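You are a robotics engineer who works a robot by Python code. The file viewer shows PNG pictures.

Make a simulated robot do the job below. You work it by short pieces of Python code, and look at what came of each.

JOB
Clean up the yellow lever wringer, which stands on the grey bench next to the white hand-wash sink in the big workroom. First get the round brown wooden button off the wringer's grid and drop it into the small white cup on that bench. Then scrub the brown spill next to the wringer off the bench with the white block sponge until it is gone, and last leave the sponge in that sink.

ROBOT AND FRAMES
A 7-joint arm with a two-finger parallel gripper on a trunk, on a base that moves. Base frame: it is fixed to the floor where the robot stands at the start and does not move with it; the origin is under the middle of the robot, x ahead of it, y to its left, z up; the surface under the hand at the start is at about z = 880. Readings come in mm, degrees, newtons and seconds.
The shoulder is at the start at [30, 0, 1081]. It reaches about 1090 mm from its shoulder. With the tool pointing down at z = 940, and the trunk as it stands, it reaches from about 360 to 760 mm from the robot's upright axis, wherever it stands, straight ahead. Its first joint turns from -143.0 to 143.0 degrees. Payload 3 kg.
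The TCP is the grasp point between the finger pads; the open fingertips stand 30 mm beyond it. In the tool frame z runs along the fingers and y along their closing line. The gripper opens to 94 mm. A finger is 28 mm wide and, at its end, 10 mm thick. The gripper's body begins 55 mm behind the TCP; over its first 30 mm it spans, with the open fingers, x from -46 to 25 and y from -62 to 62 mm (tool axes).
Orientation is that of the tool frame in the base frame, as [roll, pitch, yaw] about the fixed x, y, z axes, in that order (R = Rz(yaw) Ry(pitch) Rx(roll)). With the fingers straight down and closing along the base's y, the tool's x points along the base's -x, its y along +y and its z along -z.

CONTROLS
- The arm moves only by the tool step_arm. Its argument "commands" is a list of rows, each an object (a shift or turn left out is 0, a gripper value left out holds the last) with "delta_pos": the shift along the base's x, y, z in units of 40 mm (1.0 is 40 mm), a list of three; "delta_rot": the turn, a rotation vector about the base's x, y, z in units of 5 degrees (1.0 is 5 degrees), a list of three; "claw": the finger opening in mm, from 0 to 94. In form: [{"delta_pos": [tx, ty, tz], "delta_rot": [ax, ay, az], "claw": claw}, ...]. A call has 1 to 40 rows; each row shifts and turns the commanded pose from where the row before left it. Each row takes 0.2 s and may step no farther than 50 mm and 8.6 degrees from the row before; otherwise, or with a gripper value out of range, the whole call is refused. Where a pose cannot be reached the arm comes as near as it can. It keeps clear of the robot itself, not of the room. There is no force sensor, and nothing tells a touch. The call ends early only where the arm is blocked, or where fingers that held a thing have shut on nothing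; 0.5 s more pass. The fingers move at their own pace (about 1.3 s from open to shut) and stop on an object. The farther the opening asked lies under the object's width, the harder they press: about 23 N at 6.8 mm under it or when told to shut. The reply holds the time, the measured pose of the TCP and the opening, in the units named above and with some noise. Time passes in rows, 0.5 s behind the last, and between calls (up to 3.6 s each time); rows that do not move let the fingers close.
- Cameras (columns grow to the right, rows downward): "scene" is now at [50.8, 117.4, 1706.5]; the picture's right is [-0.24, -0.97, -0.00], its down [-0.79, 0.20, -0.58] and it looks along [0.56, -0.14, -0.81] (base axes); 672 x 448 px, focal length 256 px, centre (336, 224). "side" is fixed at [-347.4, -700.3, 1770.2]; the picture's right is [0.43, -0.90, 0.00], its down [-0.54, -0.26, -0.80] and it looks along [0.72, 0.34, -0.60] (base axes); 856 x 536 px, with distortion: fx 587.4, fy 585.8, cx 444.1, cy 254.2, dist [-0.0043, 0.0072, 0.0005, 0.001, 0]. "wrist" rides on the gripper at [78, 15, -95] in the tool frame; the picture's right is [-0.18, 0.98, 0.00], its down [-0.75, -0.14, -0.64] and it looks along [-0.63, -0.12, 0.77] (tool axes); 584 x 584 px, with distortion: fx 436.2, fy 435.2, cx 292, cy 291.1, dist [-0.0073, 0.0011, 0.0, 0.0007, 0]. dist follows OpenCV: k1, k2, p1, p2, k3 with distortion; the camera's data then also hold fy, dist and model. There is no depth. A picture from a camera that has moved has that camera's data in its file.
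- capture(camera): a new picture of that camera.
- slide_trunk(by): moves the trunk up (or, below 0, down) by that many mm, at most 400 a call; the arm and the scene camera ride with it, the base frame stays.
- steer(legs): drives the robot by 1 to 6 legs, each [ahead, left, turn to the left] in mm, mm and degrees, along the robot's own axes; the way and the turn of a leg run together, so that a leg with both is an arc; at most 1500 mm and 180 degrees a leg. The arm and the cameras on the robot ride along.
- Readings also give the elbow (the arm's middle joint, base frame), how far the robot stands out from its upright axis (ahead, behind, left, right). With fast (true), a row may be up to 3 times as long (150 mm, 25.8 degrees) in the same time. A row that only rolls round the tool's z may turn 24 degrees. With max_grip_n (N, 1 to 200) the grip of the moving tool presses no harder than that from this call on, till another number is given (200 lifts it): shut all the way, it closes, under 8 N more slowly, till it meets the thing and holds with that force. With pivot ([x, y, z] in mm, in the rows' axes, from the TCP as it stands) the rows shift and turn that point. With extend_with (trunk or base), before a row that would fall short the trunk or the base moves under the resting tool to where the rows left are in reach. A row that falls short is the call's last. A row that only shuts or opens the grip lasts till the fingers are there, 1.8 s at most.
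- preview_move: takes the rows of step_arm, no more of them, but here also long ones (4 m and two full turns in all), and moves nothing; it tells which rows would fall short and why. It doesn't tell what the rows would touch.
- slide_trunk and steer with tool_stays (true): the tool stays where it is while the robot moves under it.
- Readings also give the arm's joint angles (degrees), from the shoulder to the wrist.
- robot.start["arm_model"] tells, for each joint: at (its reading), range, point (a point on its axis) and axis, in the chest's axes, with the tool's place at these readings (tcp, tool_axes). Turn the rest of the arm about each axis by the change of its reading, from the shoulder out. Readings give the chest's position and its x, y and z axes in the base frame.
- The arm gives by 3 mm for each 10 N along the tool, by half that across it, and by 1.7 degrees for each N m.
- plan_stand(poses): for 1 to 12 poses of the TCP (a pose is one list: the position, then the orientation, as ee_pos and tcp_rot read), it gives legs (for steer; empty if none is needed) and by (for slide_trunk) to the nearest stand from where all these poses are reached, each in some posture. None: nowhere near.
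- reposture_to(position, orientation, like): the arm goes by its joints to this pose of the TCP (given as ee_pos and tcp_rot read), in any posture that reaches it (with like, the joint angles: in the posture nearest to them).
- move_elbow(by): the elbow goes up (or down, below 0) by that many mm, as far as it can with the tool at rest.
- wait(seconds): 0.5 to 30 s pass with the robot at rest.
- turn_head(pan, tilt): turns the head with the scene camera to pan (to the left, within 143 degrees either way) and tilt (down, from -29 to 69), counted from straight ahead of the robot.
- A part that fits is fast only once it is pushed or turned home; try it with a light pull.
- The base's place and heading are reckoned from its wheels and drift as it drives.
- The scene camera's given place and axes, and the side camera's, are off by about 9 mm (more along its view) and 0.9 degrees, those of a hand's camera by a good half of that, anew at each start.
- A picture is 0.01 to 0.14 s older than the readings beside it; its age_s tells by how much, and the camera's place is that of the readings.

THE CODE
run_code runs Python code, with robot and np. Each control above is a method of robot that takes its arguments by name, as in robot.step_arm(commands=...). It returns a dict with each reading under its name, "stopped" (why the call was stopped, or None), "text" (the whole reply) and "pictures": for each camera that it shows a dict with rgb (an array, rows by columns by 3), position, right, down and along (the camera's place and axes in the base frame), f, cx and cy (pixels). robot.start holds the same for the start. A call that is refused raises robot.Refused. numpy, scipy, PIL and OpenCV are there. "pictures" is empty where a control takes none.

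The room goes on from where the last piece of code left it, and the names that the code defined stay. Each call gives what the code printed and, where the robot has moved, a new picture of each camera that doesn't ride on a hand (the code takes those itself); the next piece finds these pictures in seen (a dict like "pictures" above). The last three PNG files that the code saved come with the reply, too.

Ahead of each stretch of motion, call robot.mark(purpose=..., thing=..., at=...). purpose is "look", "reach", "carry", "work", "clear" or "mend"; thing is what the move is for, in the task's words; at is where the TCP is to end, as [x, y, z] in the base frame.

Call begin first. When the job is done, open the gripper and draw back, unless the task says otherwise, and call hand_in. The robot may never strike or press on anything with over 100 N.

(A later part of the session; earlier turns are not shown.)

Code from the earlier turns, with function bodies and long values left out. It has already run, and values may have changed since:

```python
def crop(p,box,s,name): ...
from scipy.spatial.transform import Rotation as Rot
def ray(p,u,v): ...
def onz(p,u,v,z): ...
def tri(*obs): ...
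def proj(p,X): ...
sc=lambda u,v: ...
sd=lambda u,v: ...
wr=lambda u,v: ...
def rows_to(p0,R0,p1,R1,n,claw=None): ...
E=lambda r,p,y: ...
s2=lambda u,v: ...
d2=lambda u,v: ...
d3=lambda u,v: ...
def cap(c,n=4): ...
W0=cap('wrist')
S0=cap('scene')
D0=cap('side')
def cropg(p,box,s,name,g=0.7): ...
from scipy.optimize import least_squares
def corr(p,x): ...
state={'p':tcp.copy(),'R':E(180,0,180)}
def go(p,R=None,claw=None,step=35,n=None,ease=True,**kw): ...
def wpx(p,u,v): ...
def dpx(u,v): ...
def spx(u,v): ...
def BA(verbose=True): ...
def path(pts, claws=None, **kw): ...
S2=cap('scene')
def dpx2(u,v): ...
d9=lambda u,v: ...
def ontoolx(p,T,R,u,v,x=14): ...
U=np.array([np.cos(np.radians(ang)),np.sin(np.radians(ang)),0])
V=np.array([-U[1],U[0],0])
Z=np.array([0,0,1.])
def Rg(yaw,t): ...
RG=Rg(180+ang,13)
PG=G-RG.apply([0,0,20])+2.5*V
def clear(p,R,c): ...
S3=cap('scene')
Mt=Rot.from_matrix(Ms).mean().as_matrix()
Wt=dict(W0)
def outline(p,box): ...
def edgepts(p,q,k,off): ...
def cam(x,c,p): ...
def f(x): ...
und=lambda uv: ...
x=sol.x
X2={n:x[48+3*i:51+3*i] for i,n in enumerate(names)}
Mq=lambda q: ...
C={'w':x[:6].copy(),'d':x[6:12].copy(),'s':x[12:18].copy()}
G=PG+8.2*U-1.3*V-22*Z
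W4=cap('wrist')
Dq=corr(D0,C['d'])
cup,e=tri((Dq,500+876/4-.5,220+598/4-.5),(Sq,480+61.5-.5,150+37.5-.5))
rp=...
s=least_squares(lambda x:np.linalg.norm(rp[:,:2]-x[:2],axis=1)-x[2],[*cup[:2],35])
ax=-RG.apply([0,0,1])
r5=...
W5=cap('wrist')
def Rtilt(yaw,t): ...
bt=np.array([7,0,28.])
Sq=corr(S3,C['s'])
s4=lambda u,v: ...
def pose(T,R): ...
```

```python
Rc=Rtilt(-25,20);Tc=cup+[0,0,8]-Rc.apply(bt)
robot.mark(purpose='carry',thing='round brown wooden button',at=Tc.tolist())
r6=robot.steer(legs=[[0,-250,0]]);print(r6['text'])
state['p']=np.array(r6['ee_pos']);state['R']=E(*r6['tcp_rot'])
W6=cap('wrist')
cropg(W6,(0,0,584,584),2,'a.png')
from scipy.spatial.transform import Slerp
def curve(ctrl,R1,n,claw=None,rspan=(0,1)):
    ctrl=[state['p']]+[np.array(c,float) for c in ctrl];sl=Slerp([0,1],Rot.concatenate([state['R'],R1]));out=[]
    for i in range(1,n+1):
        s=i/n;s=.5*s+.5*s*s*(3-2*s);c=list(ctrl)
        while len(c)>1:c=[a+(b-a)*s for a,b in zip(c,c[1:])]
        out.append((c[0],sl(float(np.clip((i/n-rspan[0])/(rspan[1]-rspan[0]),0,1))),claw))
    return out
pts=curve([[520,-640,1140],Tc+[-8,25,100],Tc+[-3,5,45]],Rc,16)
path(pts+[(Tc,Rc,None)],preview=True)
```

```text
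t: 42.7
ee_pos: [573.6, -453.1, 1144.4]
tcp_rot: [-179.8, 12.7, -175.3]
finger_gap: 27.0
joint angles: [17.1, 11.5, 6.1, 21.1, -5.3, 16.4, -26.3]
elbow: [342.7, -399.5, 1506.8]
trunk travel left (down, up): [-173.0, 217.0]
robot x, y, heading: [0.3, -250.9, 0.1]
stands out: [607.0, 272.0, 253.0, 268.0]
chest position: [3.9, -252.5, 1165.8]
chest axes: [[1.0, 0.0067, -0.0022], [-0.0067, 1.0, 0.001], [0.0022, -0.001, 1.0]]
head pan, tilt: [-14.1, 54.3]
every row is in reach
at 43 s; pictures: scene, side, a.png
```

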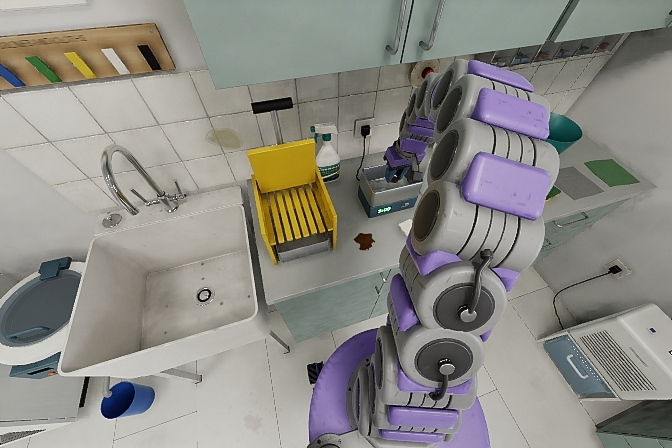

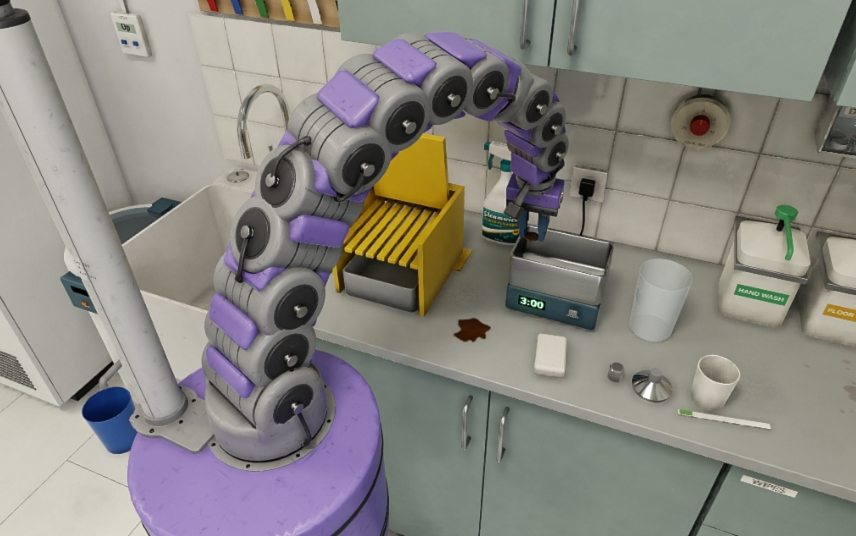

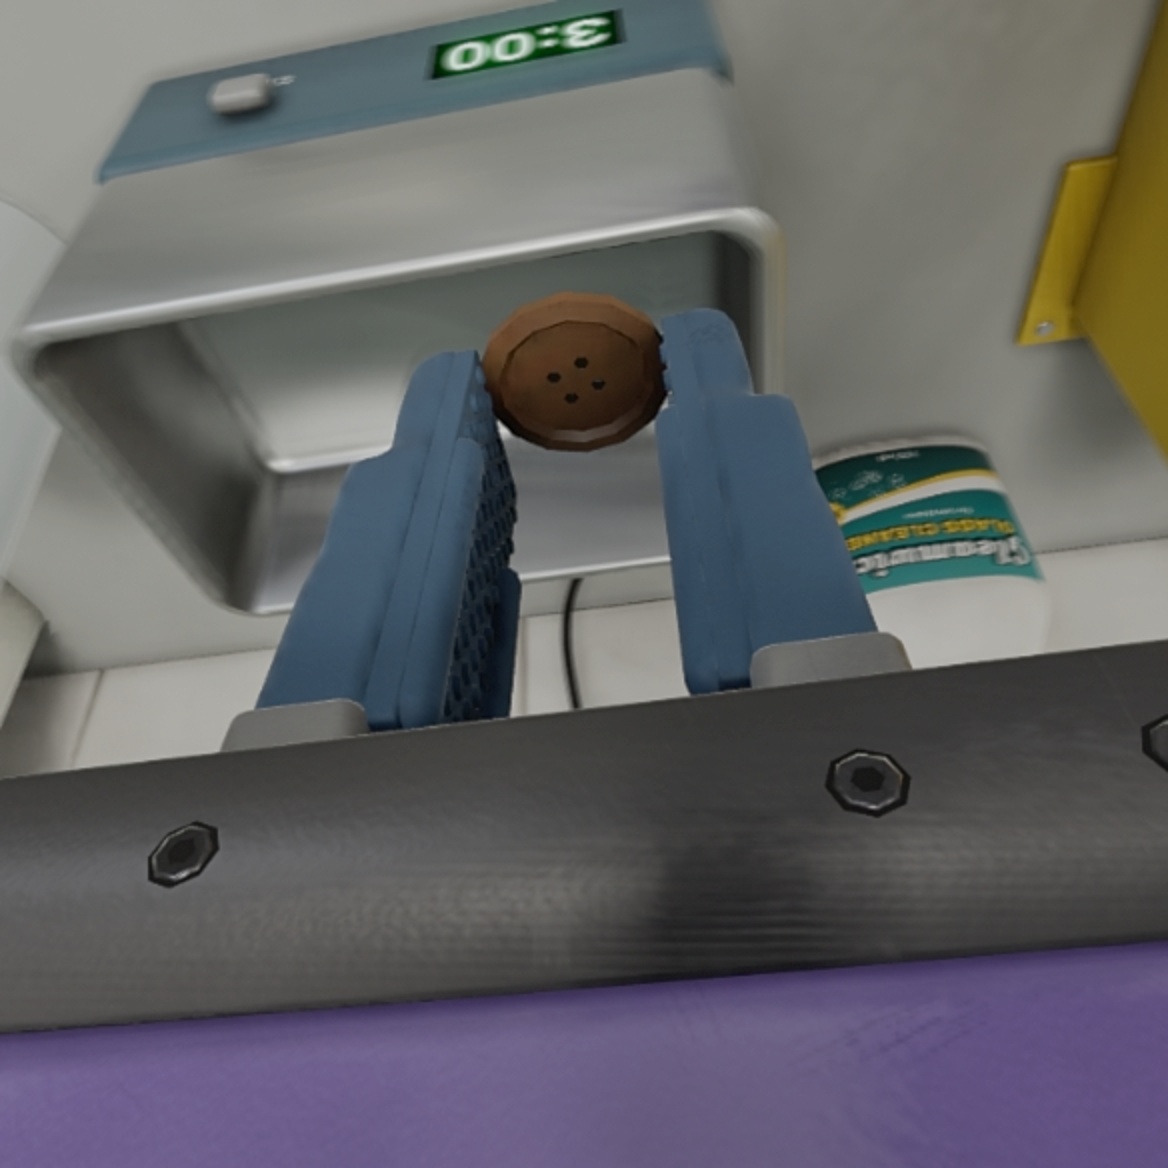

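```python
def tcp_from(w):
    R=Rot.from_matrix(Mq(w)@Mt.T);return w['position']-R.apply([77.3,14.7,-94.5]),R
W6=cap('wrist');T6,R6=tcp_from(W6);print(T6,R6.as_euler('xyz',degrees=True),W6['spread'])
print('W5',tcp_from(W5)[0],r5['ee_pos'])
print('clock pred',(proj(corr(W6,C['w']),X2['clock'])+.5)*2)
cropg(W6,(0,0,584,200),2,'b.png')
state['p']=T6;state['R']=R6
pts=curve([[490,-620,1140],Tc+[-15,25,100],Tc+[-3,5,45]],Rc,16)
robot.mark(purpose='carry',thing='round brown wooden button',at=Tc.tolist())
r7=path(pts)
W7=cap('wrist');D7=cap('side')
print('cup pred',(proj(corr(W7,C['w']),cup)+.5)*2)
cropg(W7,(0,0,584,584),2,'a.png')
cropg(D7,(620,240,800,440),5,'c.png')
```

```text
[ 575.9 -458.2 1142.8] [ 180.    12.9 -175.5] [0. 0. 0.]
W5 [ 576.1 -212.1 1142.9] [574.4, -211.6, 1142.1]
clock pred [531.7  42.4]
t: 51.2
ee_pos: [527.8, -839.3, 1042.3]
tcp_rot: [179.9, 19.7, 155.4]
finger_gap: 27.0
joint angles: [27.9, 26.6, 17.4, 2.5, 6.6, 24.1, -39.1]
elbow: [337.6, -613.5, 1311.4]
joints allow a turn about the tool's z of: [210.0, -140.0]
trunk travel left (down, up): [-173.0, 217.0]
robot x, y, heading: [0.3, -250.9, 0.1]
stands out: [554.0, 272.0, 253.0, 637.0]
chest position: [2.2, -255.8, 1166.1]
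chest axes: [[1.0, 0.0067, -0.0024], [-0.0067, 1.0, 0.003], [0.0024, -0.003, 1.0]]
head pan, tilt: [-14.1, 54.3]
cup pred [551.3 190.5]
at 52 s; pictures: scene, side, b.png, a.png, c.png
```

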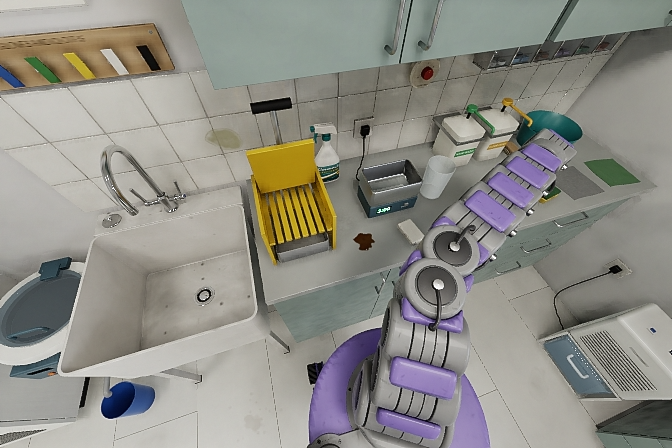

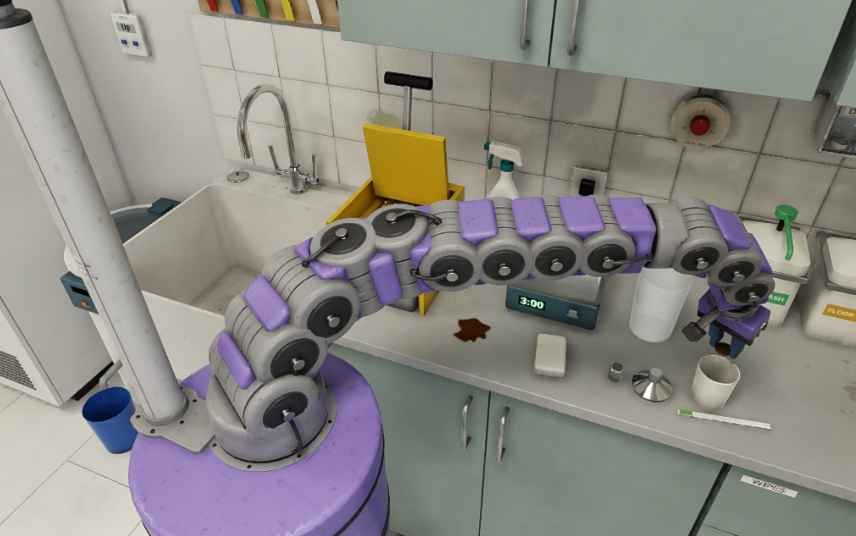

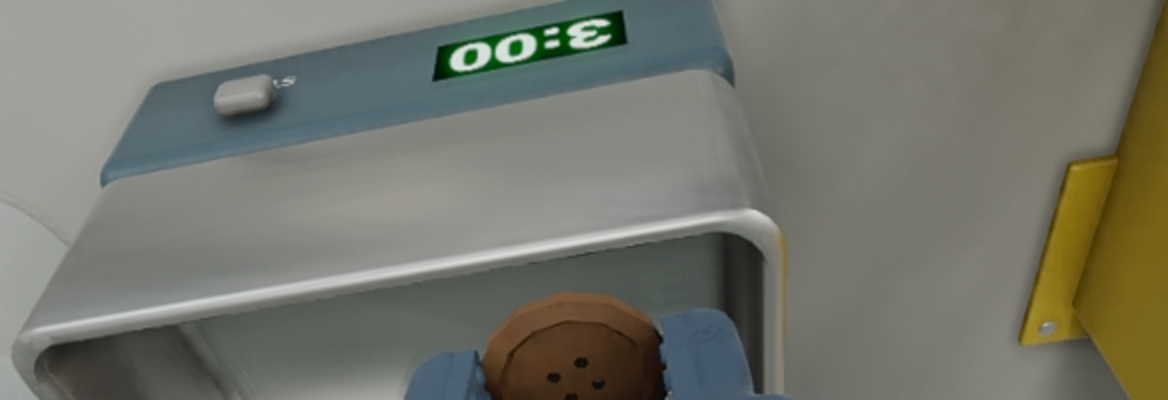

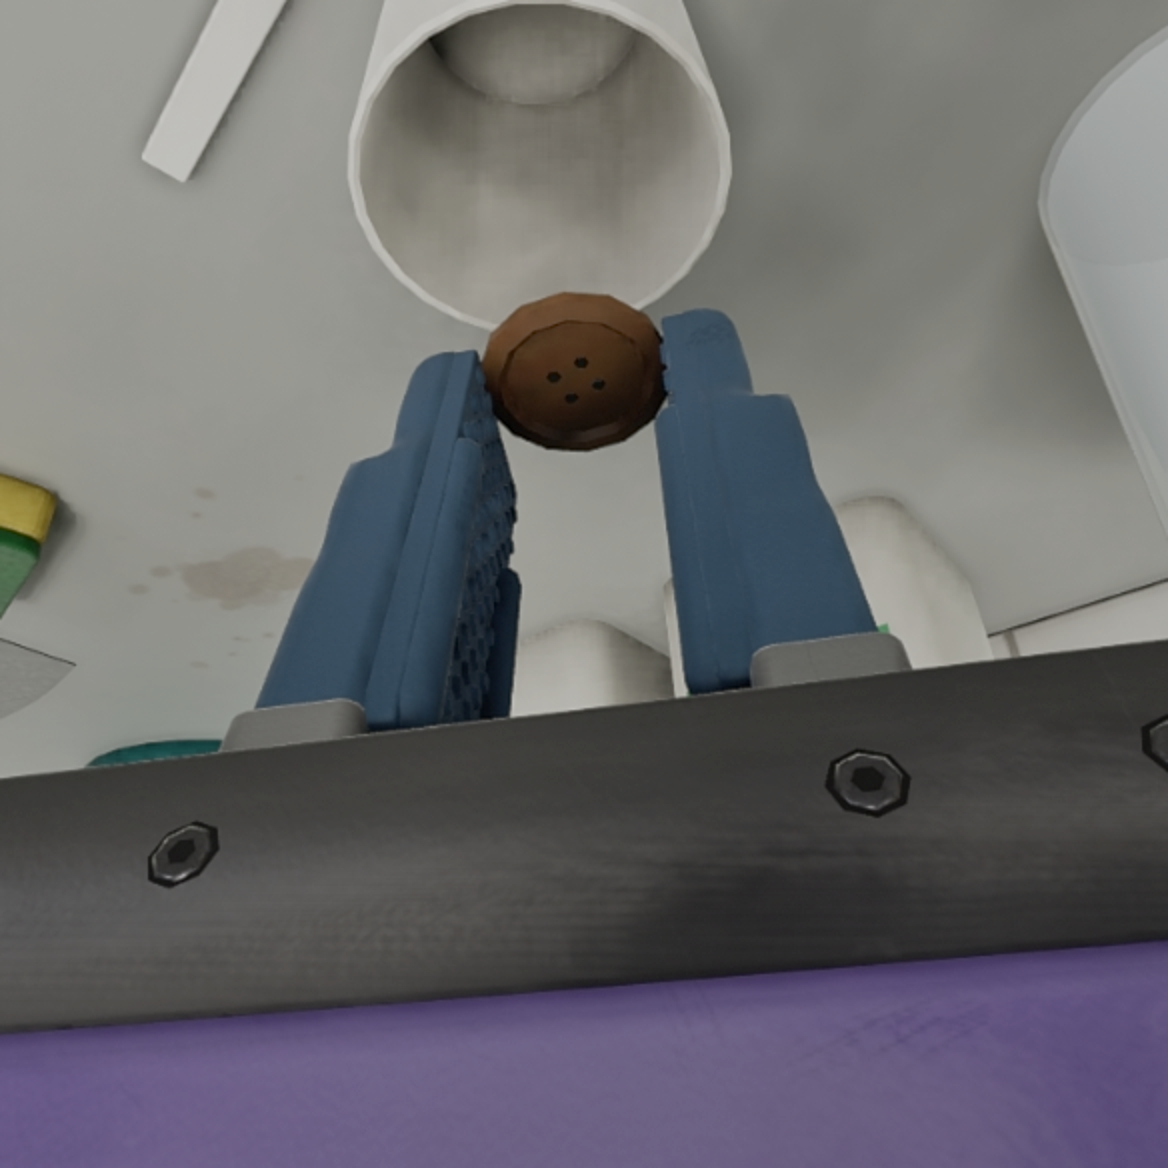

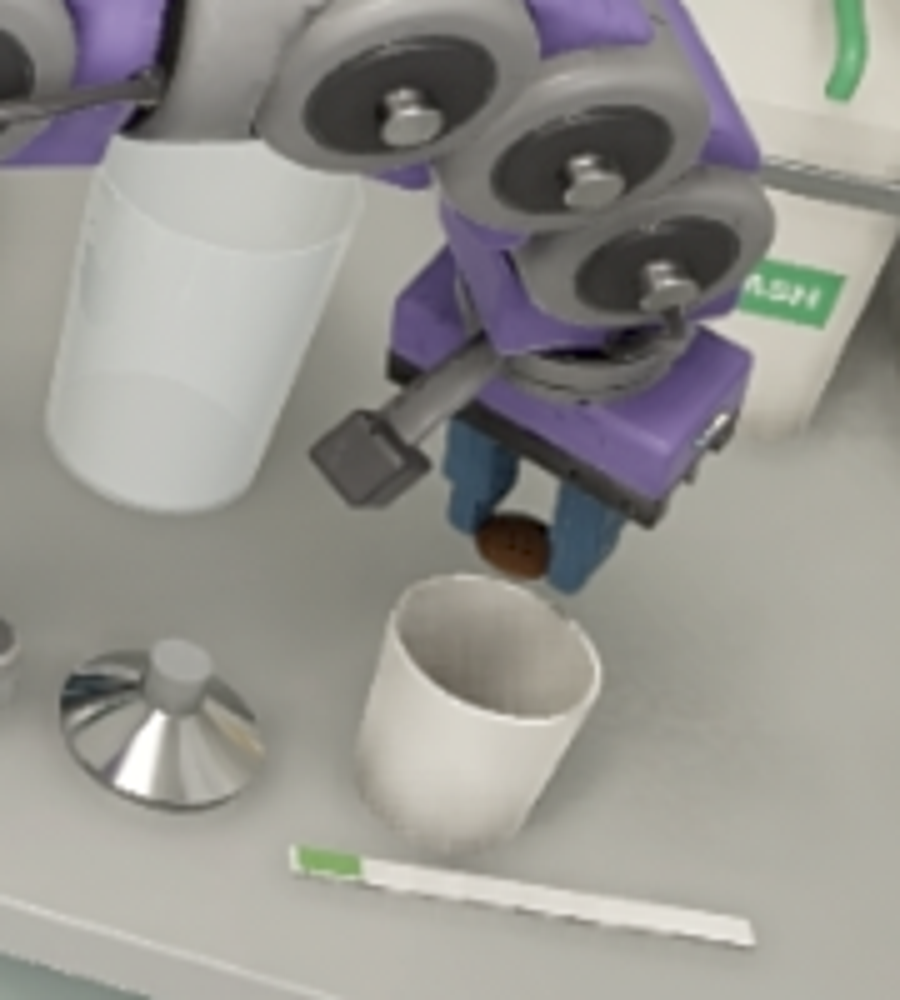

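```python
q7=corr(W7,C['w'])
rp=np.array([onz(q7,u/2-.5,v/2-.5,cup[2]) for u,v in[(348,170),(732,165),(381,58),(470,0),(595,0),(700,65),(688,275),(381,263),(450,318)]])
s=least_squares(lambda x:np.linalg.norm(rp[:,:2]-x[:2],axis=1)-x[2],[*cup[:2],35]);print(s.x)
T7,R7=tcp_from(W7)
o,d=ray(q7,576/2-.5,375/2-.5);bpos=o+d*(139/(d@q7['along']));print('button',bpos,T7+R7.apply(bt))
dl=np.r_[s.x[:2],cup[2]+8]-bpos;print(dl)
assert np.linalg.norm(dl[:2])<15 and -55<dl[2]<-35
p0=state['p'].copy()
robot.mark(purpose='carry',thing='round brown wooden button',at=(T7+dl).tolist())
r8=path([(p0+dl*k,None,None) for k in(.25,.6,.87,1,1)]+[(p0+dl,None,42)])
W8=cap('wrist');D8=cap('side');S8=cap('scene')
cropg(W8,(0,0,584,584),2,'a.png')
cropg(D8,(620,240,800,440),5,'c.png')
cropg(D8,(520,320,580,390),14,'b.png',g=1.3)
```

```text
[ 533.1 -847.    35.7]
button [ 534.4 -842.9 1007.6] [ 530.4 -841.  1013.7]
[ -1.3  -4.1 -39.2]
t: 53.4
ee_pos: [526.5, -842.4, 1001.4]
tcp_rot: [-180.0, 19.6, 155.4]
finger_gap: 41.9
joint angles: [28.7, 27.8, 17.1, 2.8, 9.0, 22.9, -40.4]
elbow: [340.4, -614.4, 1284.3]
joints allow a turn about the tool's z of: [210.0, -140.0]
trunk travel left (down, up): [-173.0, 217.0]
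robot x, y, heading: [0.3, -250.9, 0.1]
stands out: [556.0, 272.0, 253.0, 640.0]
chest position: [2.2, -255.9, 1166.1]
chest axes: [[1.0, 0.0067, -0.0024], [-0.0067, 1.0, 0.003], [0.0024, -0.003, 1.0]]
head pan, tilt: [-14.1, 54.3]
at 54 s; pictures: scene, side, a.png, c.png, b.png
```

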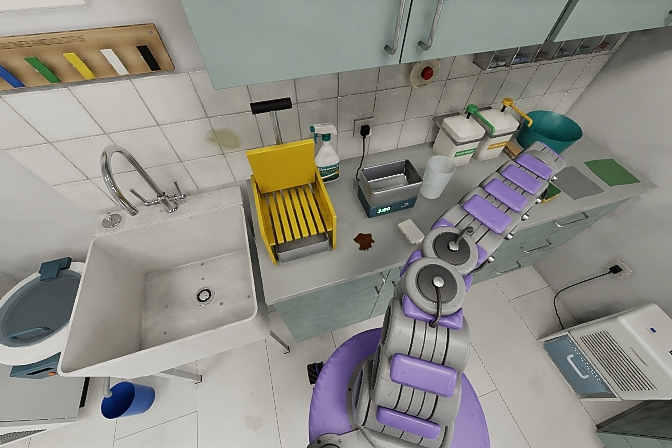

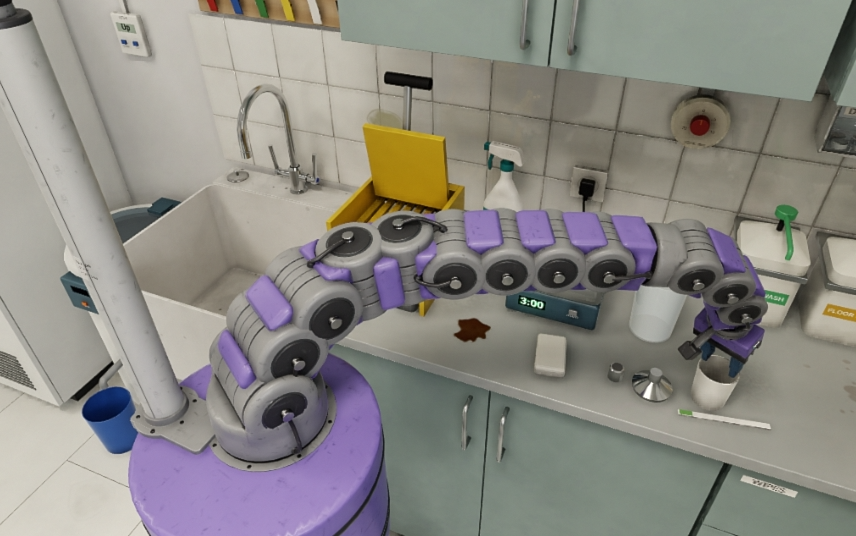

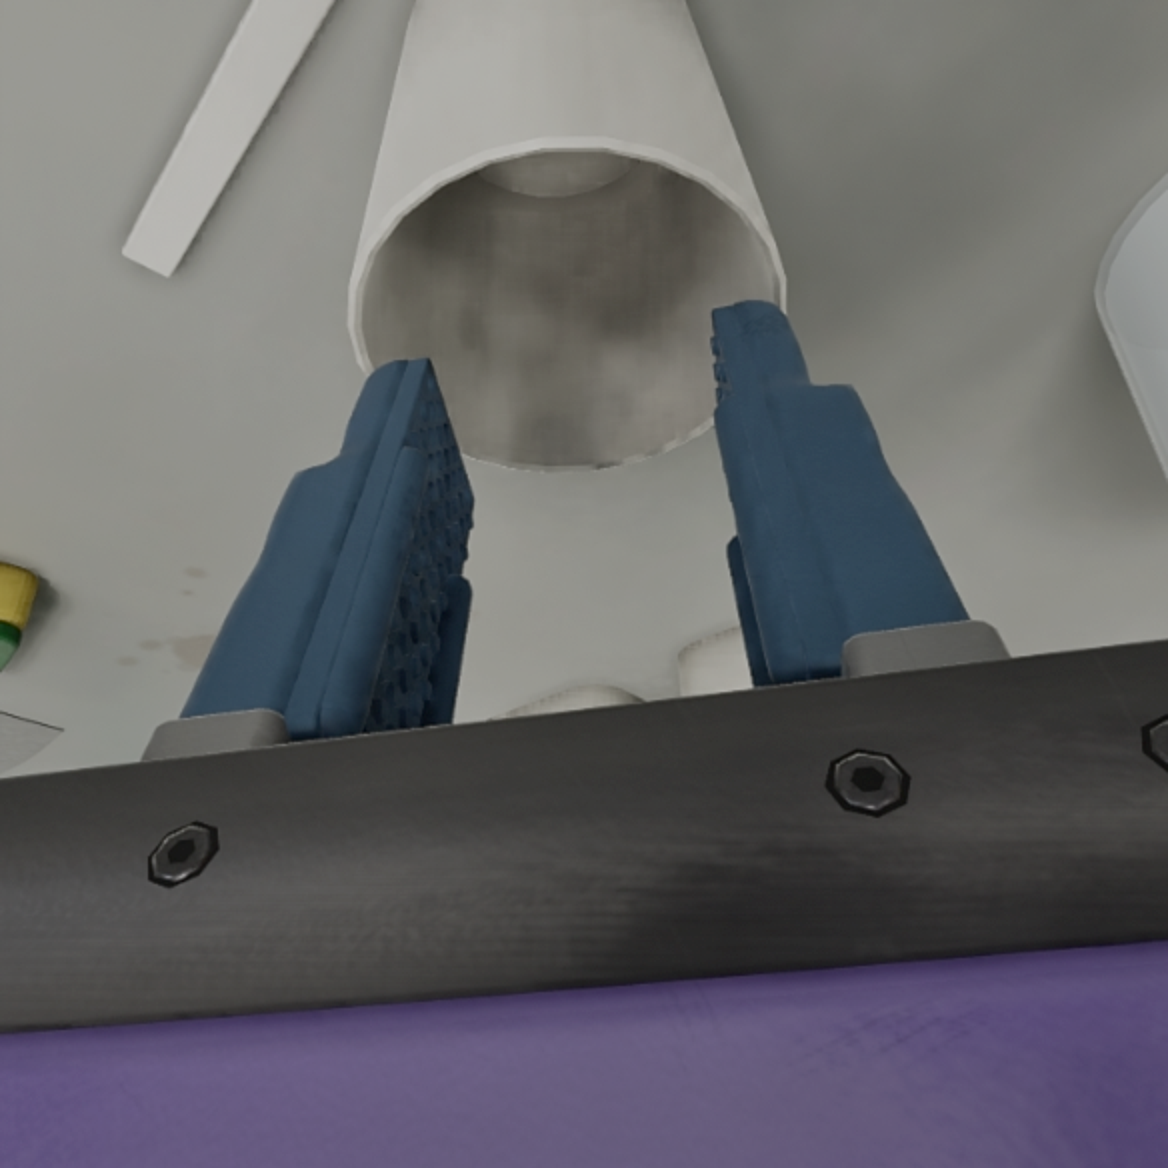

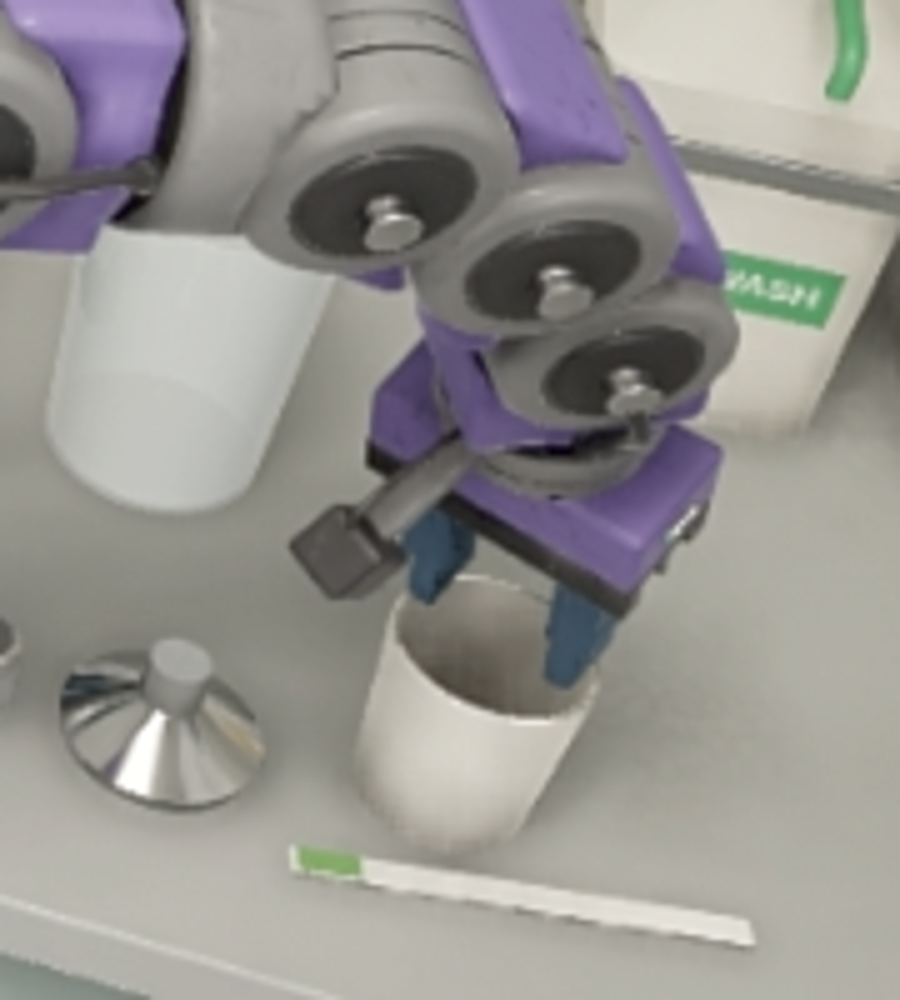

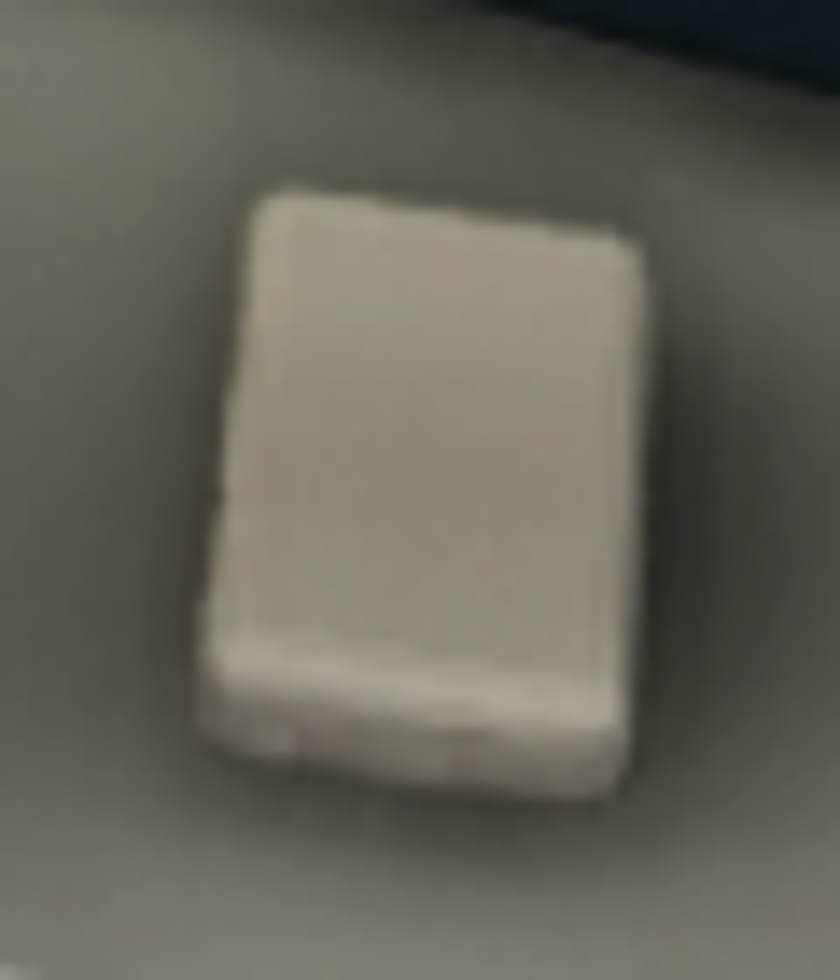

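```python
q0=cam(x,'w',W0)
w6=lambda u,v:(q0,70+u/6-.5,100+v/6-.5);d14=lambda u,v:(Dq,520+u/14-.5,320+v/14-.5)
for n,a,b in[('far left top',w6(755,630),d14(255,192)),('near left top',w6(425,100),d14(205,668)),('near right top',w6(108,250),d14(630,722)),('near left bottom',w6(430,58),d14(197,745))]:print(n,tri(a,b))
for z in(900,905):
    c=np.array([onz(*d14(u,v),z) for u,v in[(252,186),(652,236),(630,722),(203,668)]]);print(z,c.mean(0),[np.linalg.norm(c[i]-c[i-1]).round(1) for i in range(4)],np.degrees(np.arctan2(*(c[0]+c[1]-c[2]-c[3])[1::-1])))
    c=np.array([onz(*w6(u,v),z) for u,v in[(113,262),(330,560),(490,740),(740,637)]]);print(c,np.degrees(np.arctan2(*(c[1]-c[0])[1::-1])))
print('beaker',tri((Dq,500+663/4,220+218/4),(corr(S8,C['s']),441,164)),'funnel top',tri((Dq,500+626/4,220+608/4),(corr(S2,C['s']),480+37,150+52)))
def camat(T,R):
    q=dict(Wt);q['position']=T+R.apply(Wt['position']);q['right'],q['down'],q['along']=(R.as_matrix()@Mt).T;return corr(q,C['w'])
def Rlean(yaw,t,dirn):
    a=np.radians(dirn);return Rot.from_rotvec(np.radians(t)*np.array([np.sin(a),-np.cos(a),0]))*E(180,0,180+yaw)
for T,R in[([525,-800,1075],Rlean(0,9,-45)),([530,-785,1070],Rlean(5,6,-45)),([530,-815,1075],Rlean(-5,12,-45))]:
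    T=np.array(T,float);q=camat(T,R);d=cup-q['position']
    print(T,proj(q,cup),proj(q,cup-[0,0,75]),'hidden',76*np.linalg.norm(d[:2])/-d[2],robot.preview_move(commands=rows_to(state['p'],state['R'],T,R,6))['text'][:100])
```

```text
far left top (array([ 538. , -505.5,  901.5]), array([1., 1.]))
near left top (array([ 446.6, -527.6,  898.7]), array([0.3, 0.3]))
near right top (array([ 459.2, -584.2,  901.5]), array([0.6, 0.6]))
near left bottom (array([ 443.7, -529. ,  886.4]), array([0.7, 0.7]))
900 [ 500.2 -544.1  900. ] [np.float64(97.3), np.float64(59.0), np.float64(96.8), np.float64(59.1)] 14.014145773152825
[[ 461.1 -584.6  900. ]
 [ 514.7 -572.5  900. ]
 [ 552.2 -559.3  900. ]
 [ 540.5 -509.7  900. ]] 12.703948029268256
905 [ 495.4 -545.   905. ] [np.float64(96.8), np.float64(58.7), np.float64(96.3), np.float64(58.8)] 14.014145773152856
[[ 459.6 -581.9  905. ]
 [ 512.5 -570.   905. ]
 [ 549.6 -556.9  905. ]
 [ 538.  -507.9  905. ]] 12.703948029268183
beaker (array([ 683.4, -713.8, 1026.5]), array([0., 0.])) funnel top (array([ 511.6, -745.3,  923.9]), array([0.7, 0.7]))
[ 525. -800. 1075.] [224.5 116.3] [249.6  58.2] hidden 41.66721978615529 every row is in reach
[ 530. -785. 1070.] [180.5 117.2] [212.9  64.4] hidden 41.266102894515875 every row is in reach
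[ 530. -815. 1075.] [257.4  93.1] [278.5  30.2] hidden 40.07469875125763 every row is in reach
at 58 s; pictures: scene, side
```

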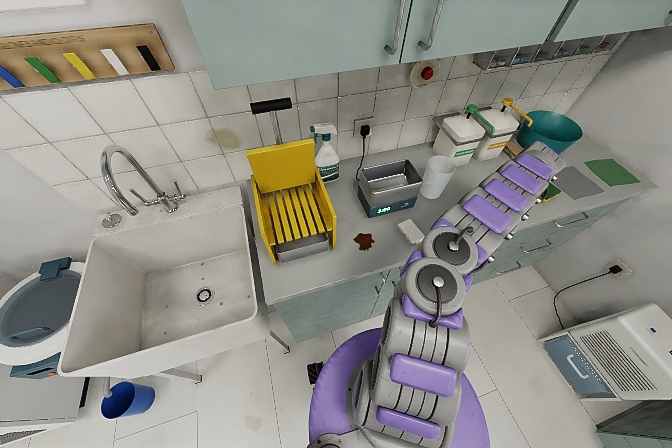

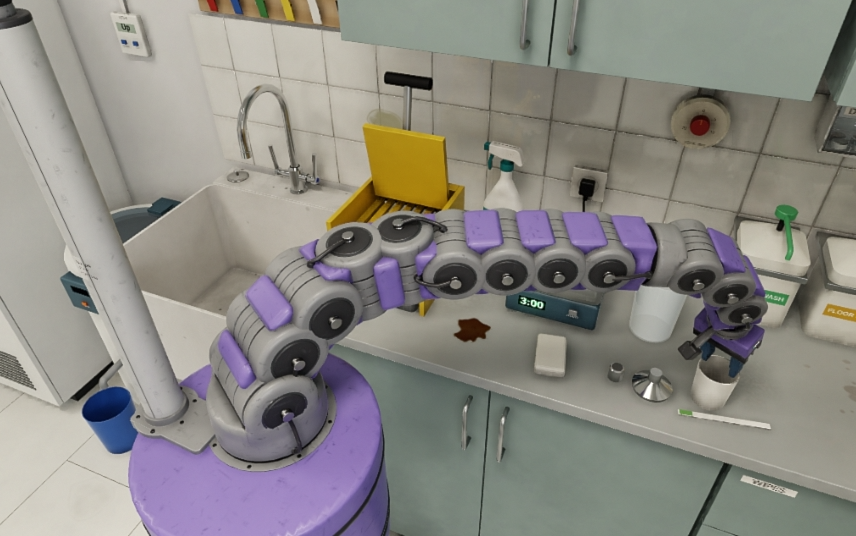

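```python
for T,R in[([535,-800,1095],Rlean(14,5,-50)),([535,-790,1095],Rlean(14,2,-50)),([535,-780,1095],Rlean(14,0,-50)),([535,-810,1095],Rlean(14,7,-70)),([535,-800,1095],Rlean(14,6,-90))]:
    T=np.array(T,float);q=camat(T,R);d=cup-q['position']
    print(T,proj(q,cup),proj(q,cup-[0,0,75]),'hidden',round(76*np.linalg.norm(d[:2])/-d[2]),robot.preview_move(commands=rows_to(state['p'],state['R'],T,R,6))['text'][:130])
```

```text
[ 535. -800. 1095.] [220.6  77.6] [244.4  38.9] hidden 29 every row is in reach
[ 535. -790. 1095.] [189.2  85.8] [214.5  49.7] hidden 29 would fall short: row 6 (row 6: the arm can't take that pose from this posture; short by 9.0 mm and 4.0 degrees; the last pose is 
[ 535. -780. 1095.] [161.4  91.1] [189.5  56.6] hidden 30 would fall short: row 6 (row 6: the arm can't take that pose from this posture; short by 15.0 mm and 6.0 degrees; the last pose is
[ 535. -810. 1095.] [254.6  84. ] [276.9  46.8] hidden 28 every row is in reach
[ 535. -800. 1095.] [232.   93.8] [257.3  60.4] hidden 28 every row is in reach
at 62 s; pictures: scene, side
```

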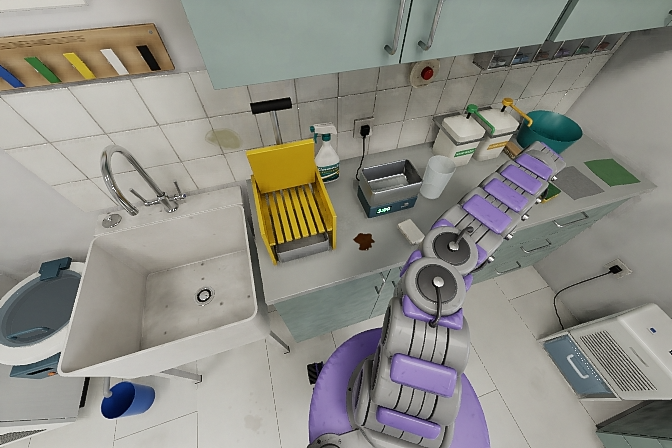

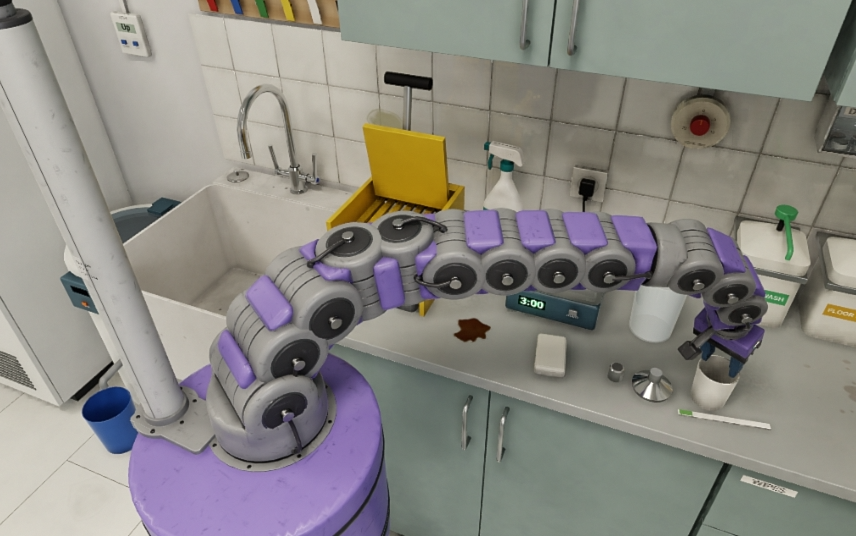

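```python
robot.mark(purpose='clear',thing='round brown wooden button',at=[533,-803,1090])
p0=state['p'].copy()
pts=curve([p0+[0,4,60],[533,-800,1090]],Rlean(14,7,-70),8)
pts=[(p,R,c) for (p,R,_),c in zip(pts,[42,42,55,70,84,84,84,84])]
r9=path(pts)
W9=cap('wrist')
cropg(W9,(0,0,584,584),2,'a.png')
```

```text
t: 64.4
ee_pos: [531.7, -799.7, 1089.0]
tcp_rot: [-172.7, 0.4, -165.8]
finger_gap: 84.4
joint angles: [36.1, 26.4, 7.0, 0.1, -5.3, 31.0, -64.4]
elbow: [374.1, -592.2, 1342.6]
joints allow a turn about the tool's z of: [230.0, -110.0]
trunk travel left (down, up): [-173.0, 217.0]
robot x, y, heading: [0.3, -250.8, 0.1]
stands out: [589.0, 272.0, 253.0, 610.0]
chest position: [2.3, -255.4, 1166.5]
chest axes: [[1.0, 0.0068, -0.0024], [-0.0068, 1.0, 0.0026], [0.0025, -0.0026, 1.0]]
head pan, tilt: [-14.1, 54.3]
at 65 s; pictures: scene, side, a.png
```

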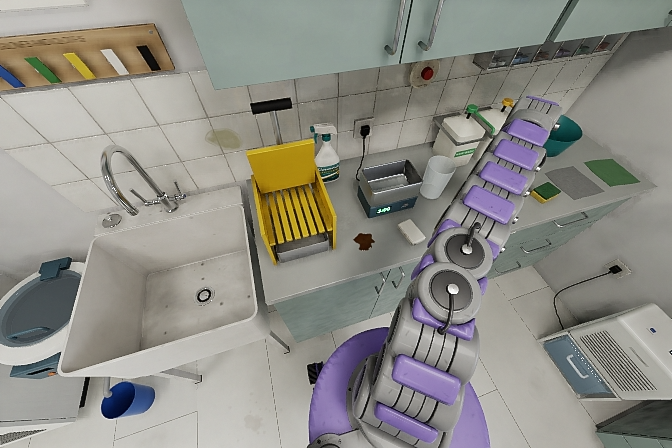

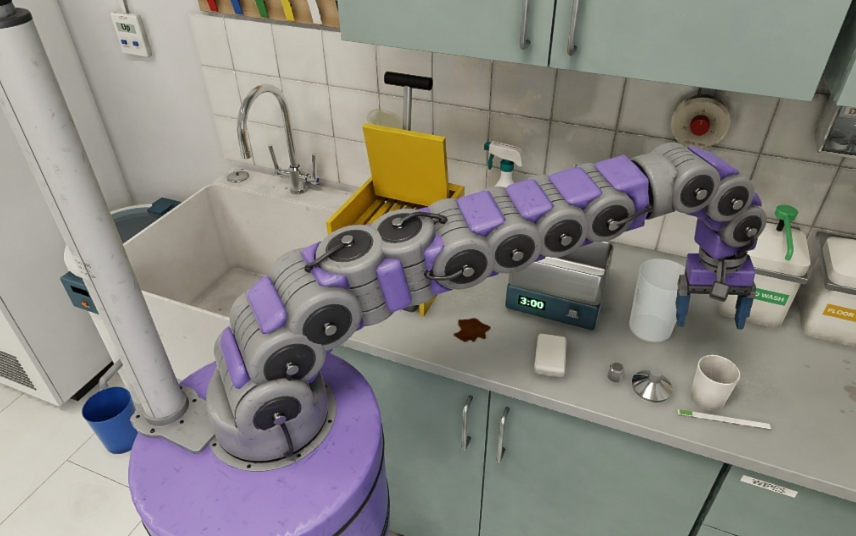

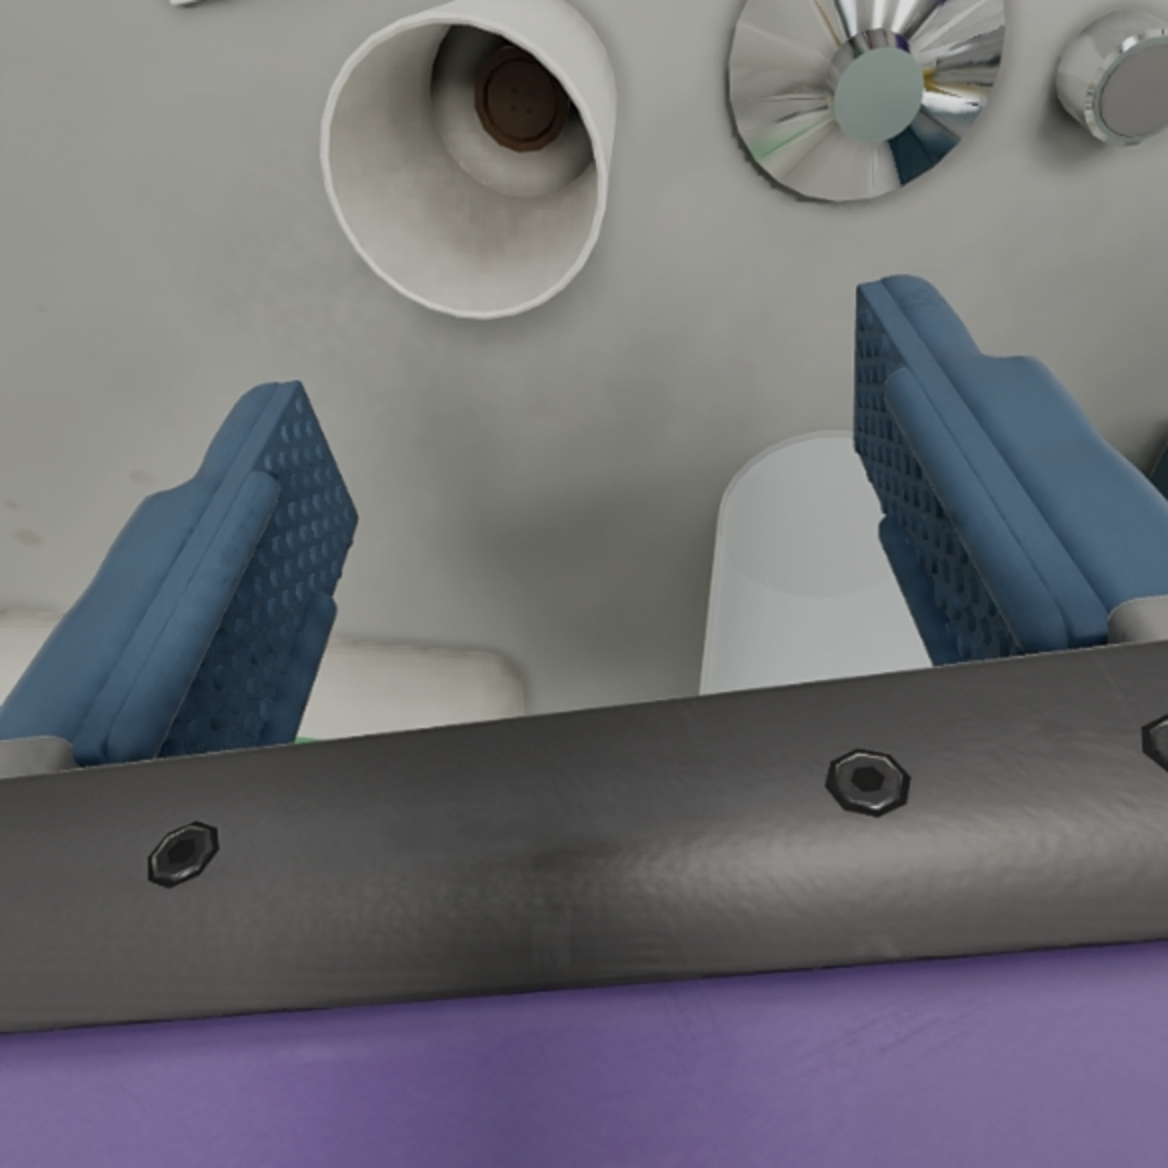

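```python
RS=E(180,0,193.5)
robot.mark(purpose='reach',thing='white block sponge',at=[499,-544,917])
r10=path(curve([[505,-700,1085],[497,-548,1060],[499,-544,965]],RS,12))
W10=cap('wrist');D10=cap('side')
cropg(W10,(0,0,584,584),2,'a.png',g=1)
cropg(D10,(440,270,620,400),6,'b.png',g=1)
print(tcp_from(W10)[0])
```

```text
t: 67.6
ee_pos: [496.8, -544.0, 963.9]
tcp_rot: [-179.7, 0.0, -166.0]
finger_gap: 84.4
joint angles: [27.8, 17.7, 4.7, 21.6, -9.0, 13.4, -42.0]
elbow: [379.0, -478.3, 1386.8]
joints allow a turn about the tool's z of: [220.0, -130.0]
trunk travel left (down, up): [-173.0, 217.0]
robot x, y, heading: [0.3, -250.9, 0.1]
stands out: [561.0, 272.0, 253.0, 356.0]
chest position: [2.1, -254.2, 1164.6]
chest axes: [[1.0, 0.0067, -0.0024], [-0.0067, 1.0, 0.0015], [0.0024, -0.0015, 1.0]]
head pan, tilt: [-14.1, 54.3]
[ 498.4 -543.5  964.8]
at 68 s; pictures: scene, side, a.png, b.png
```

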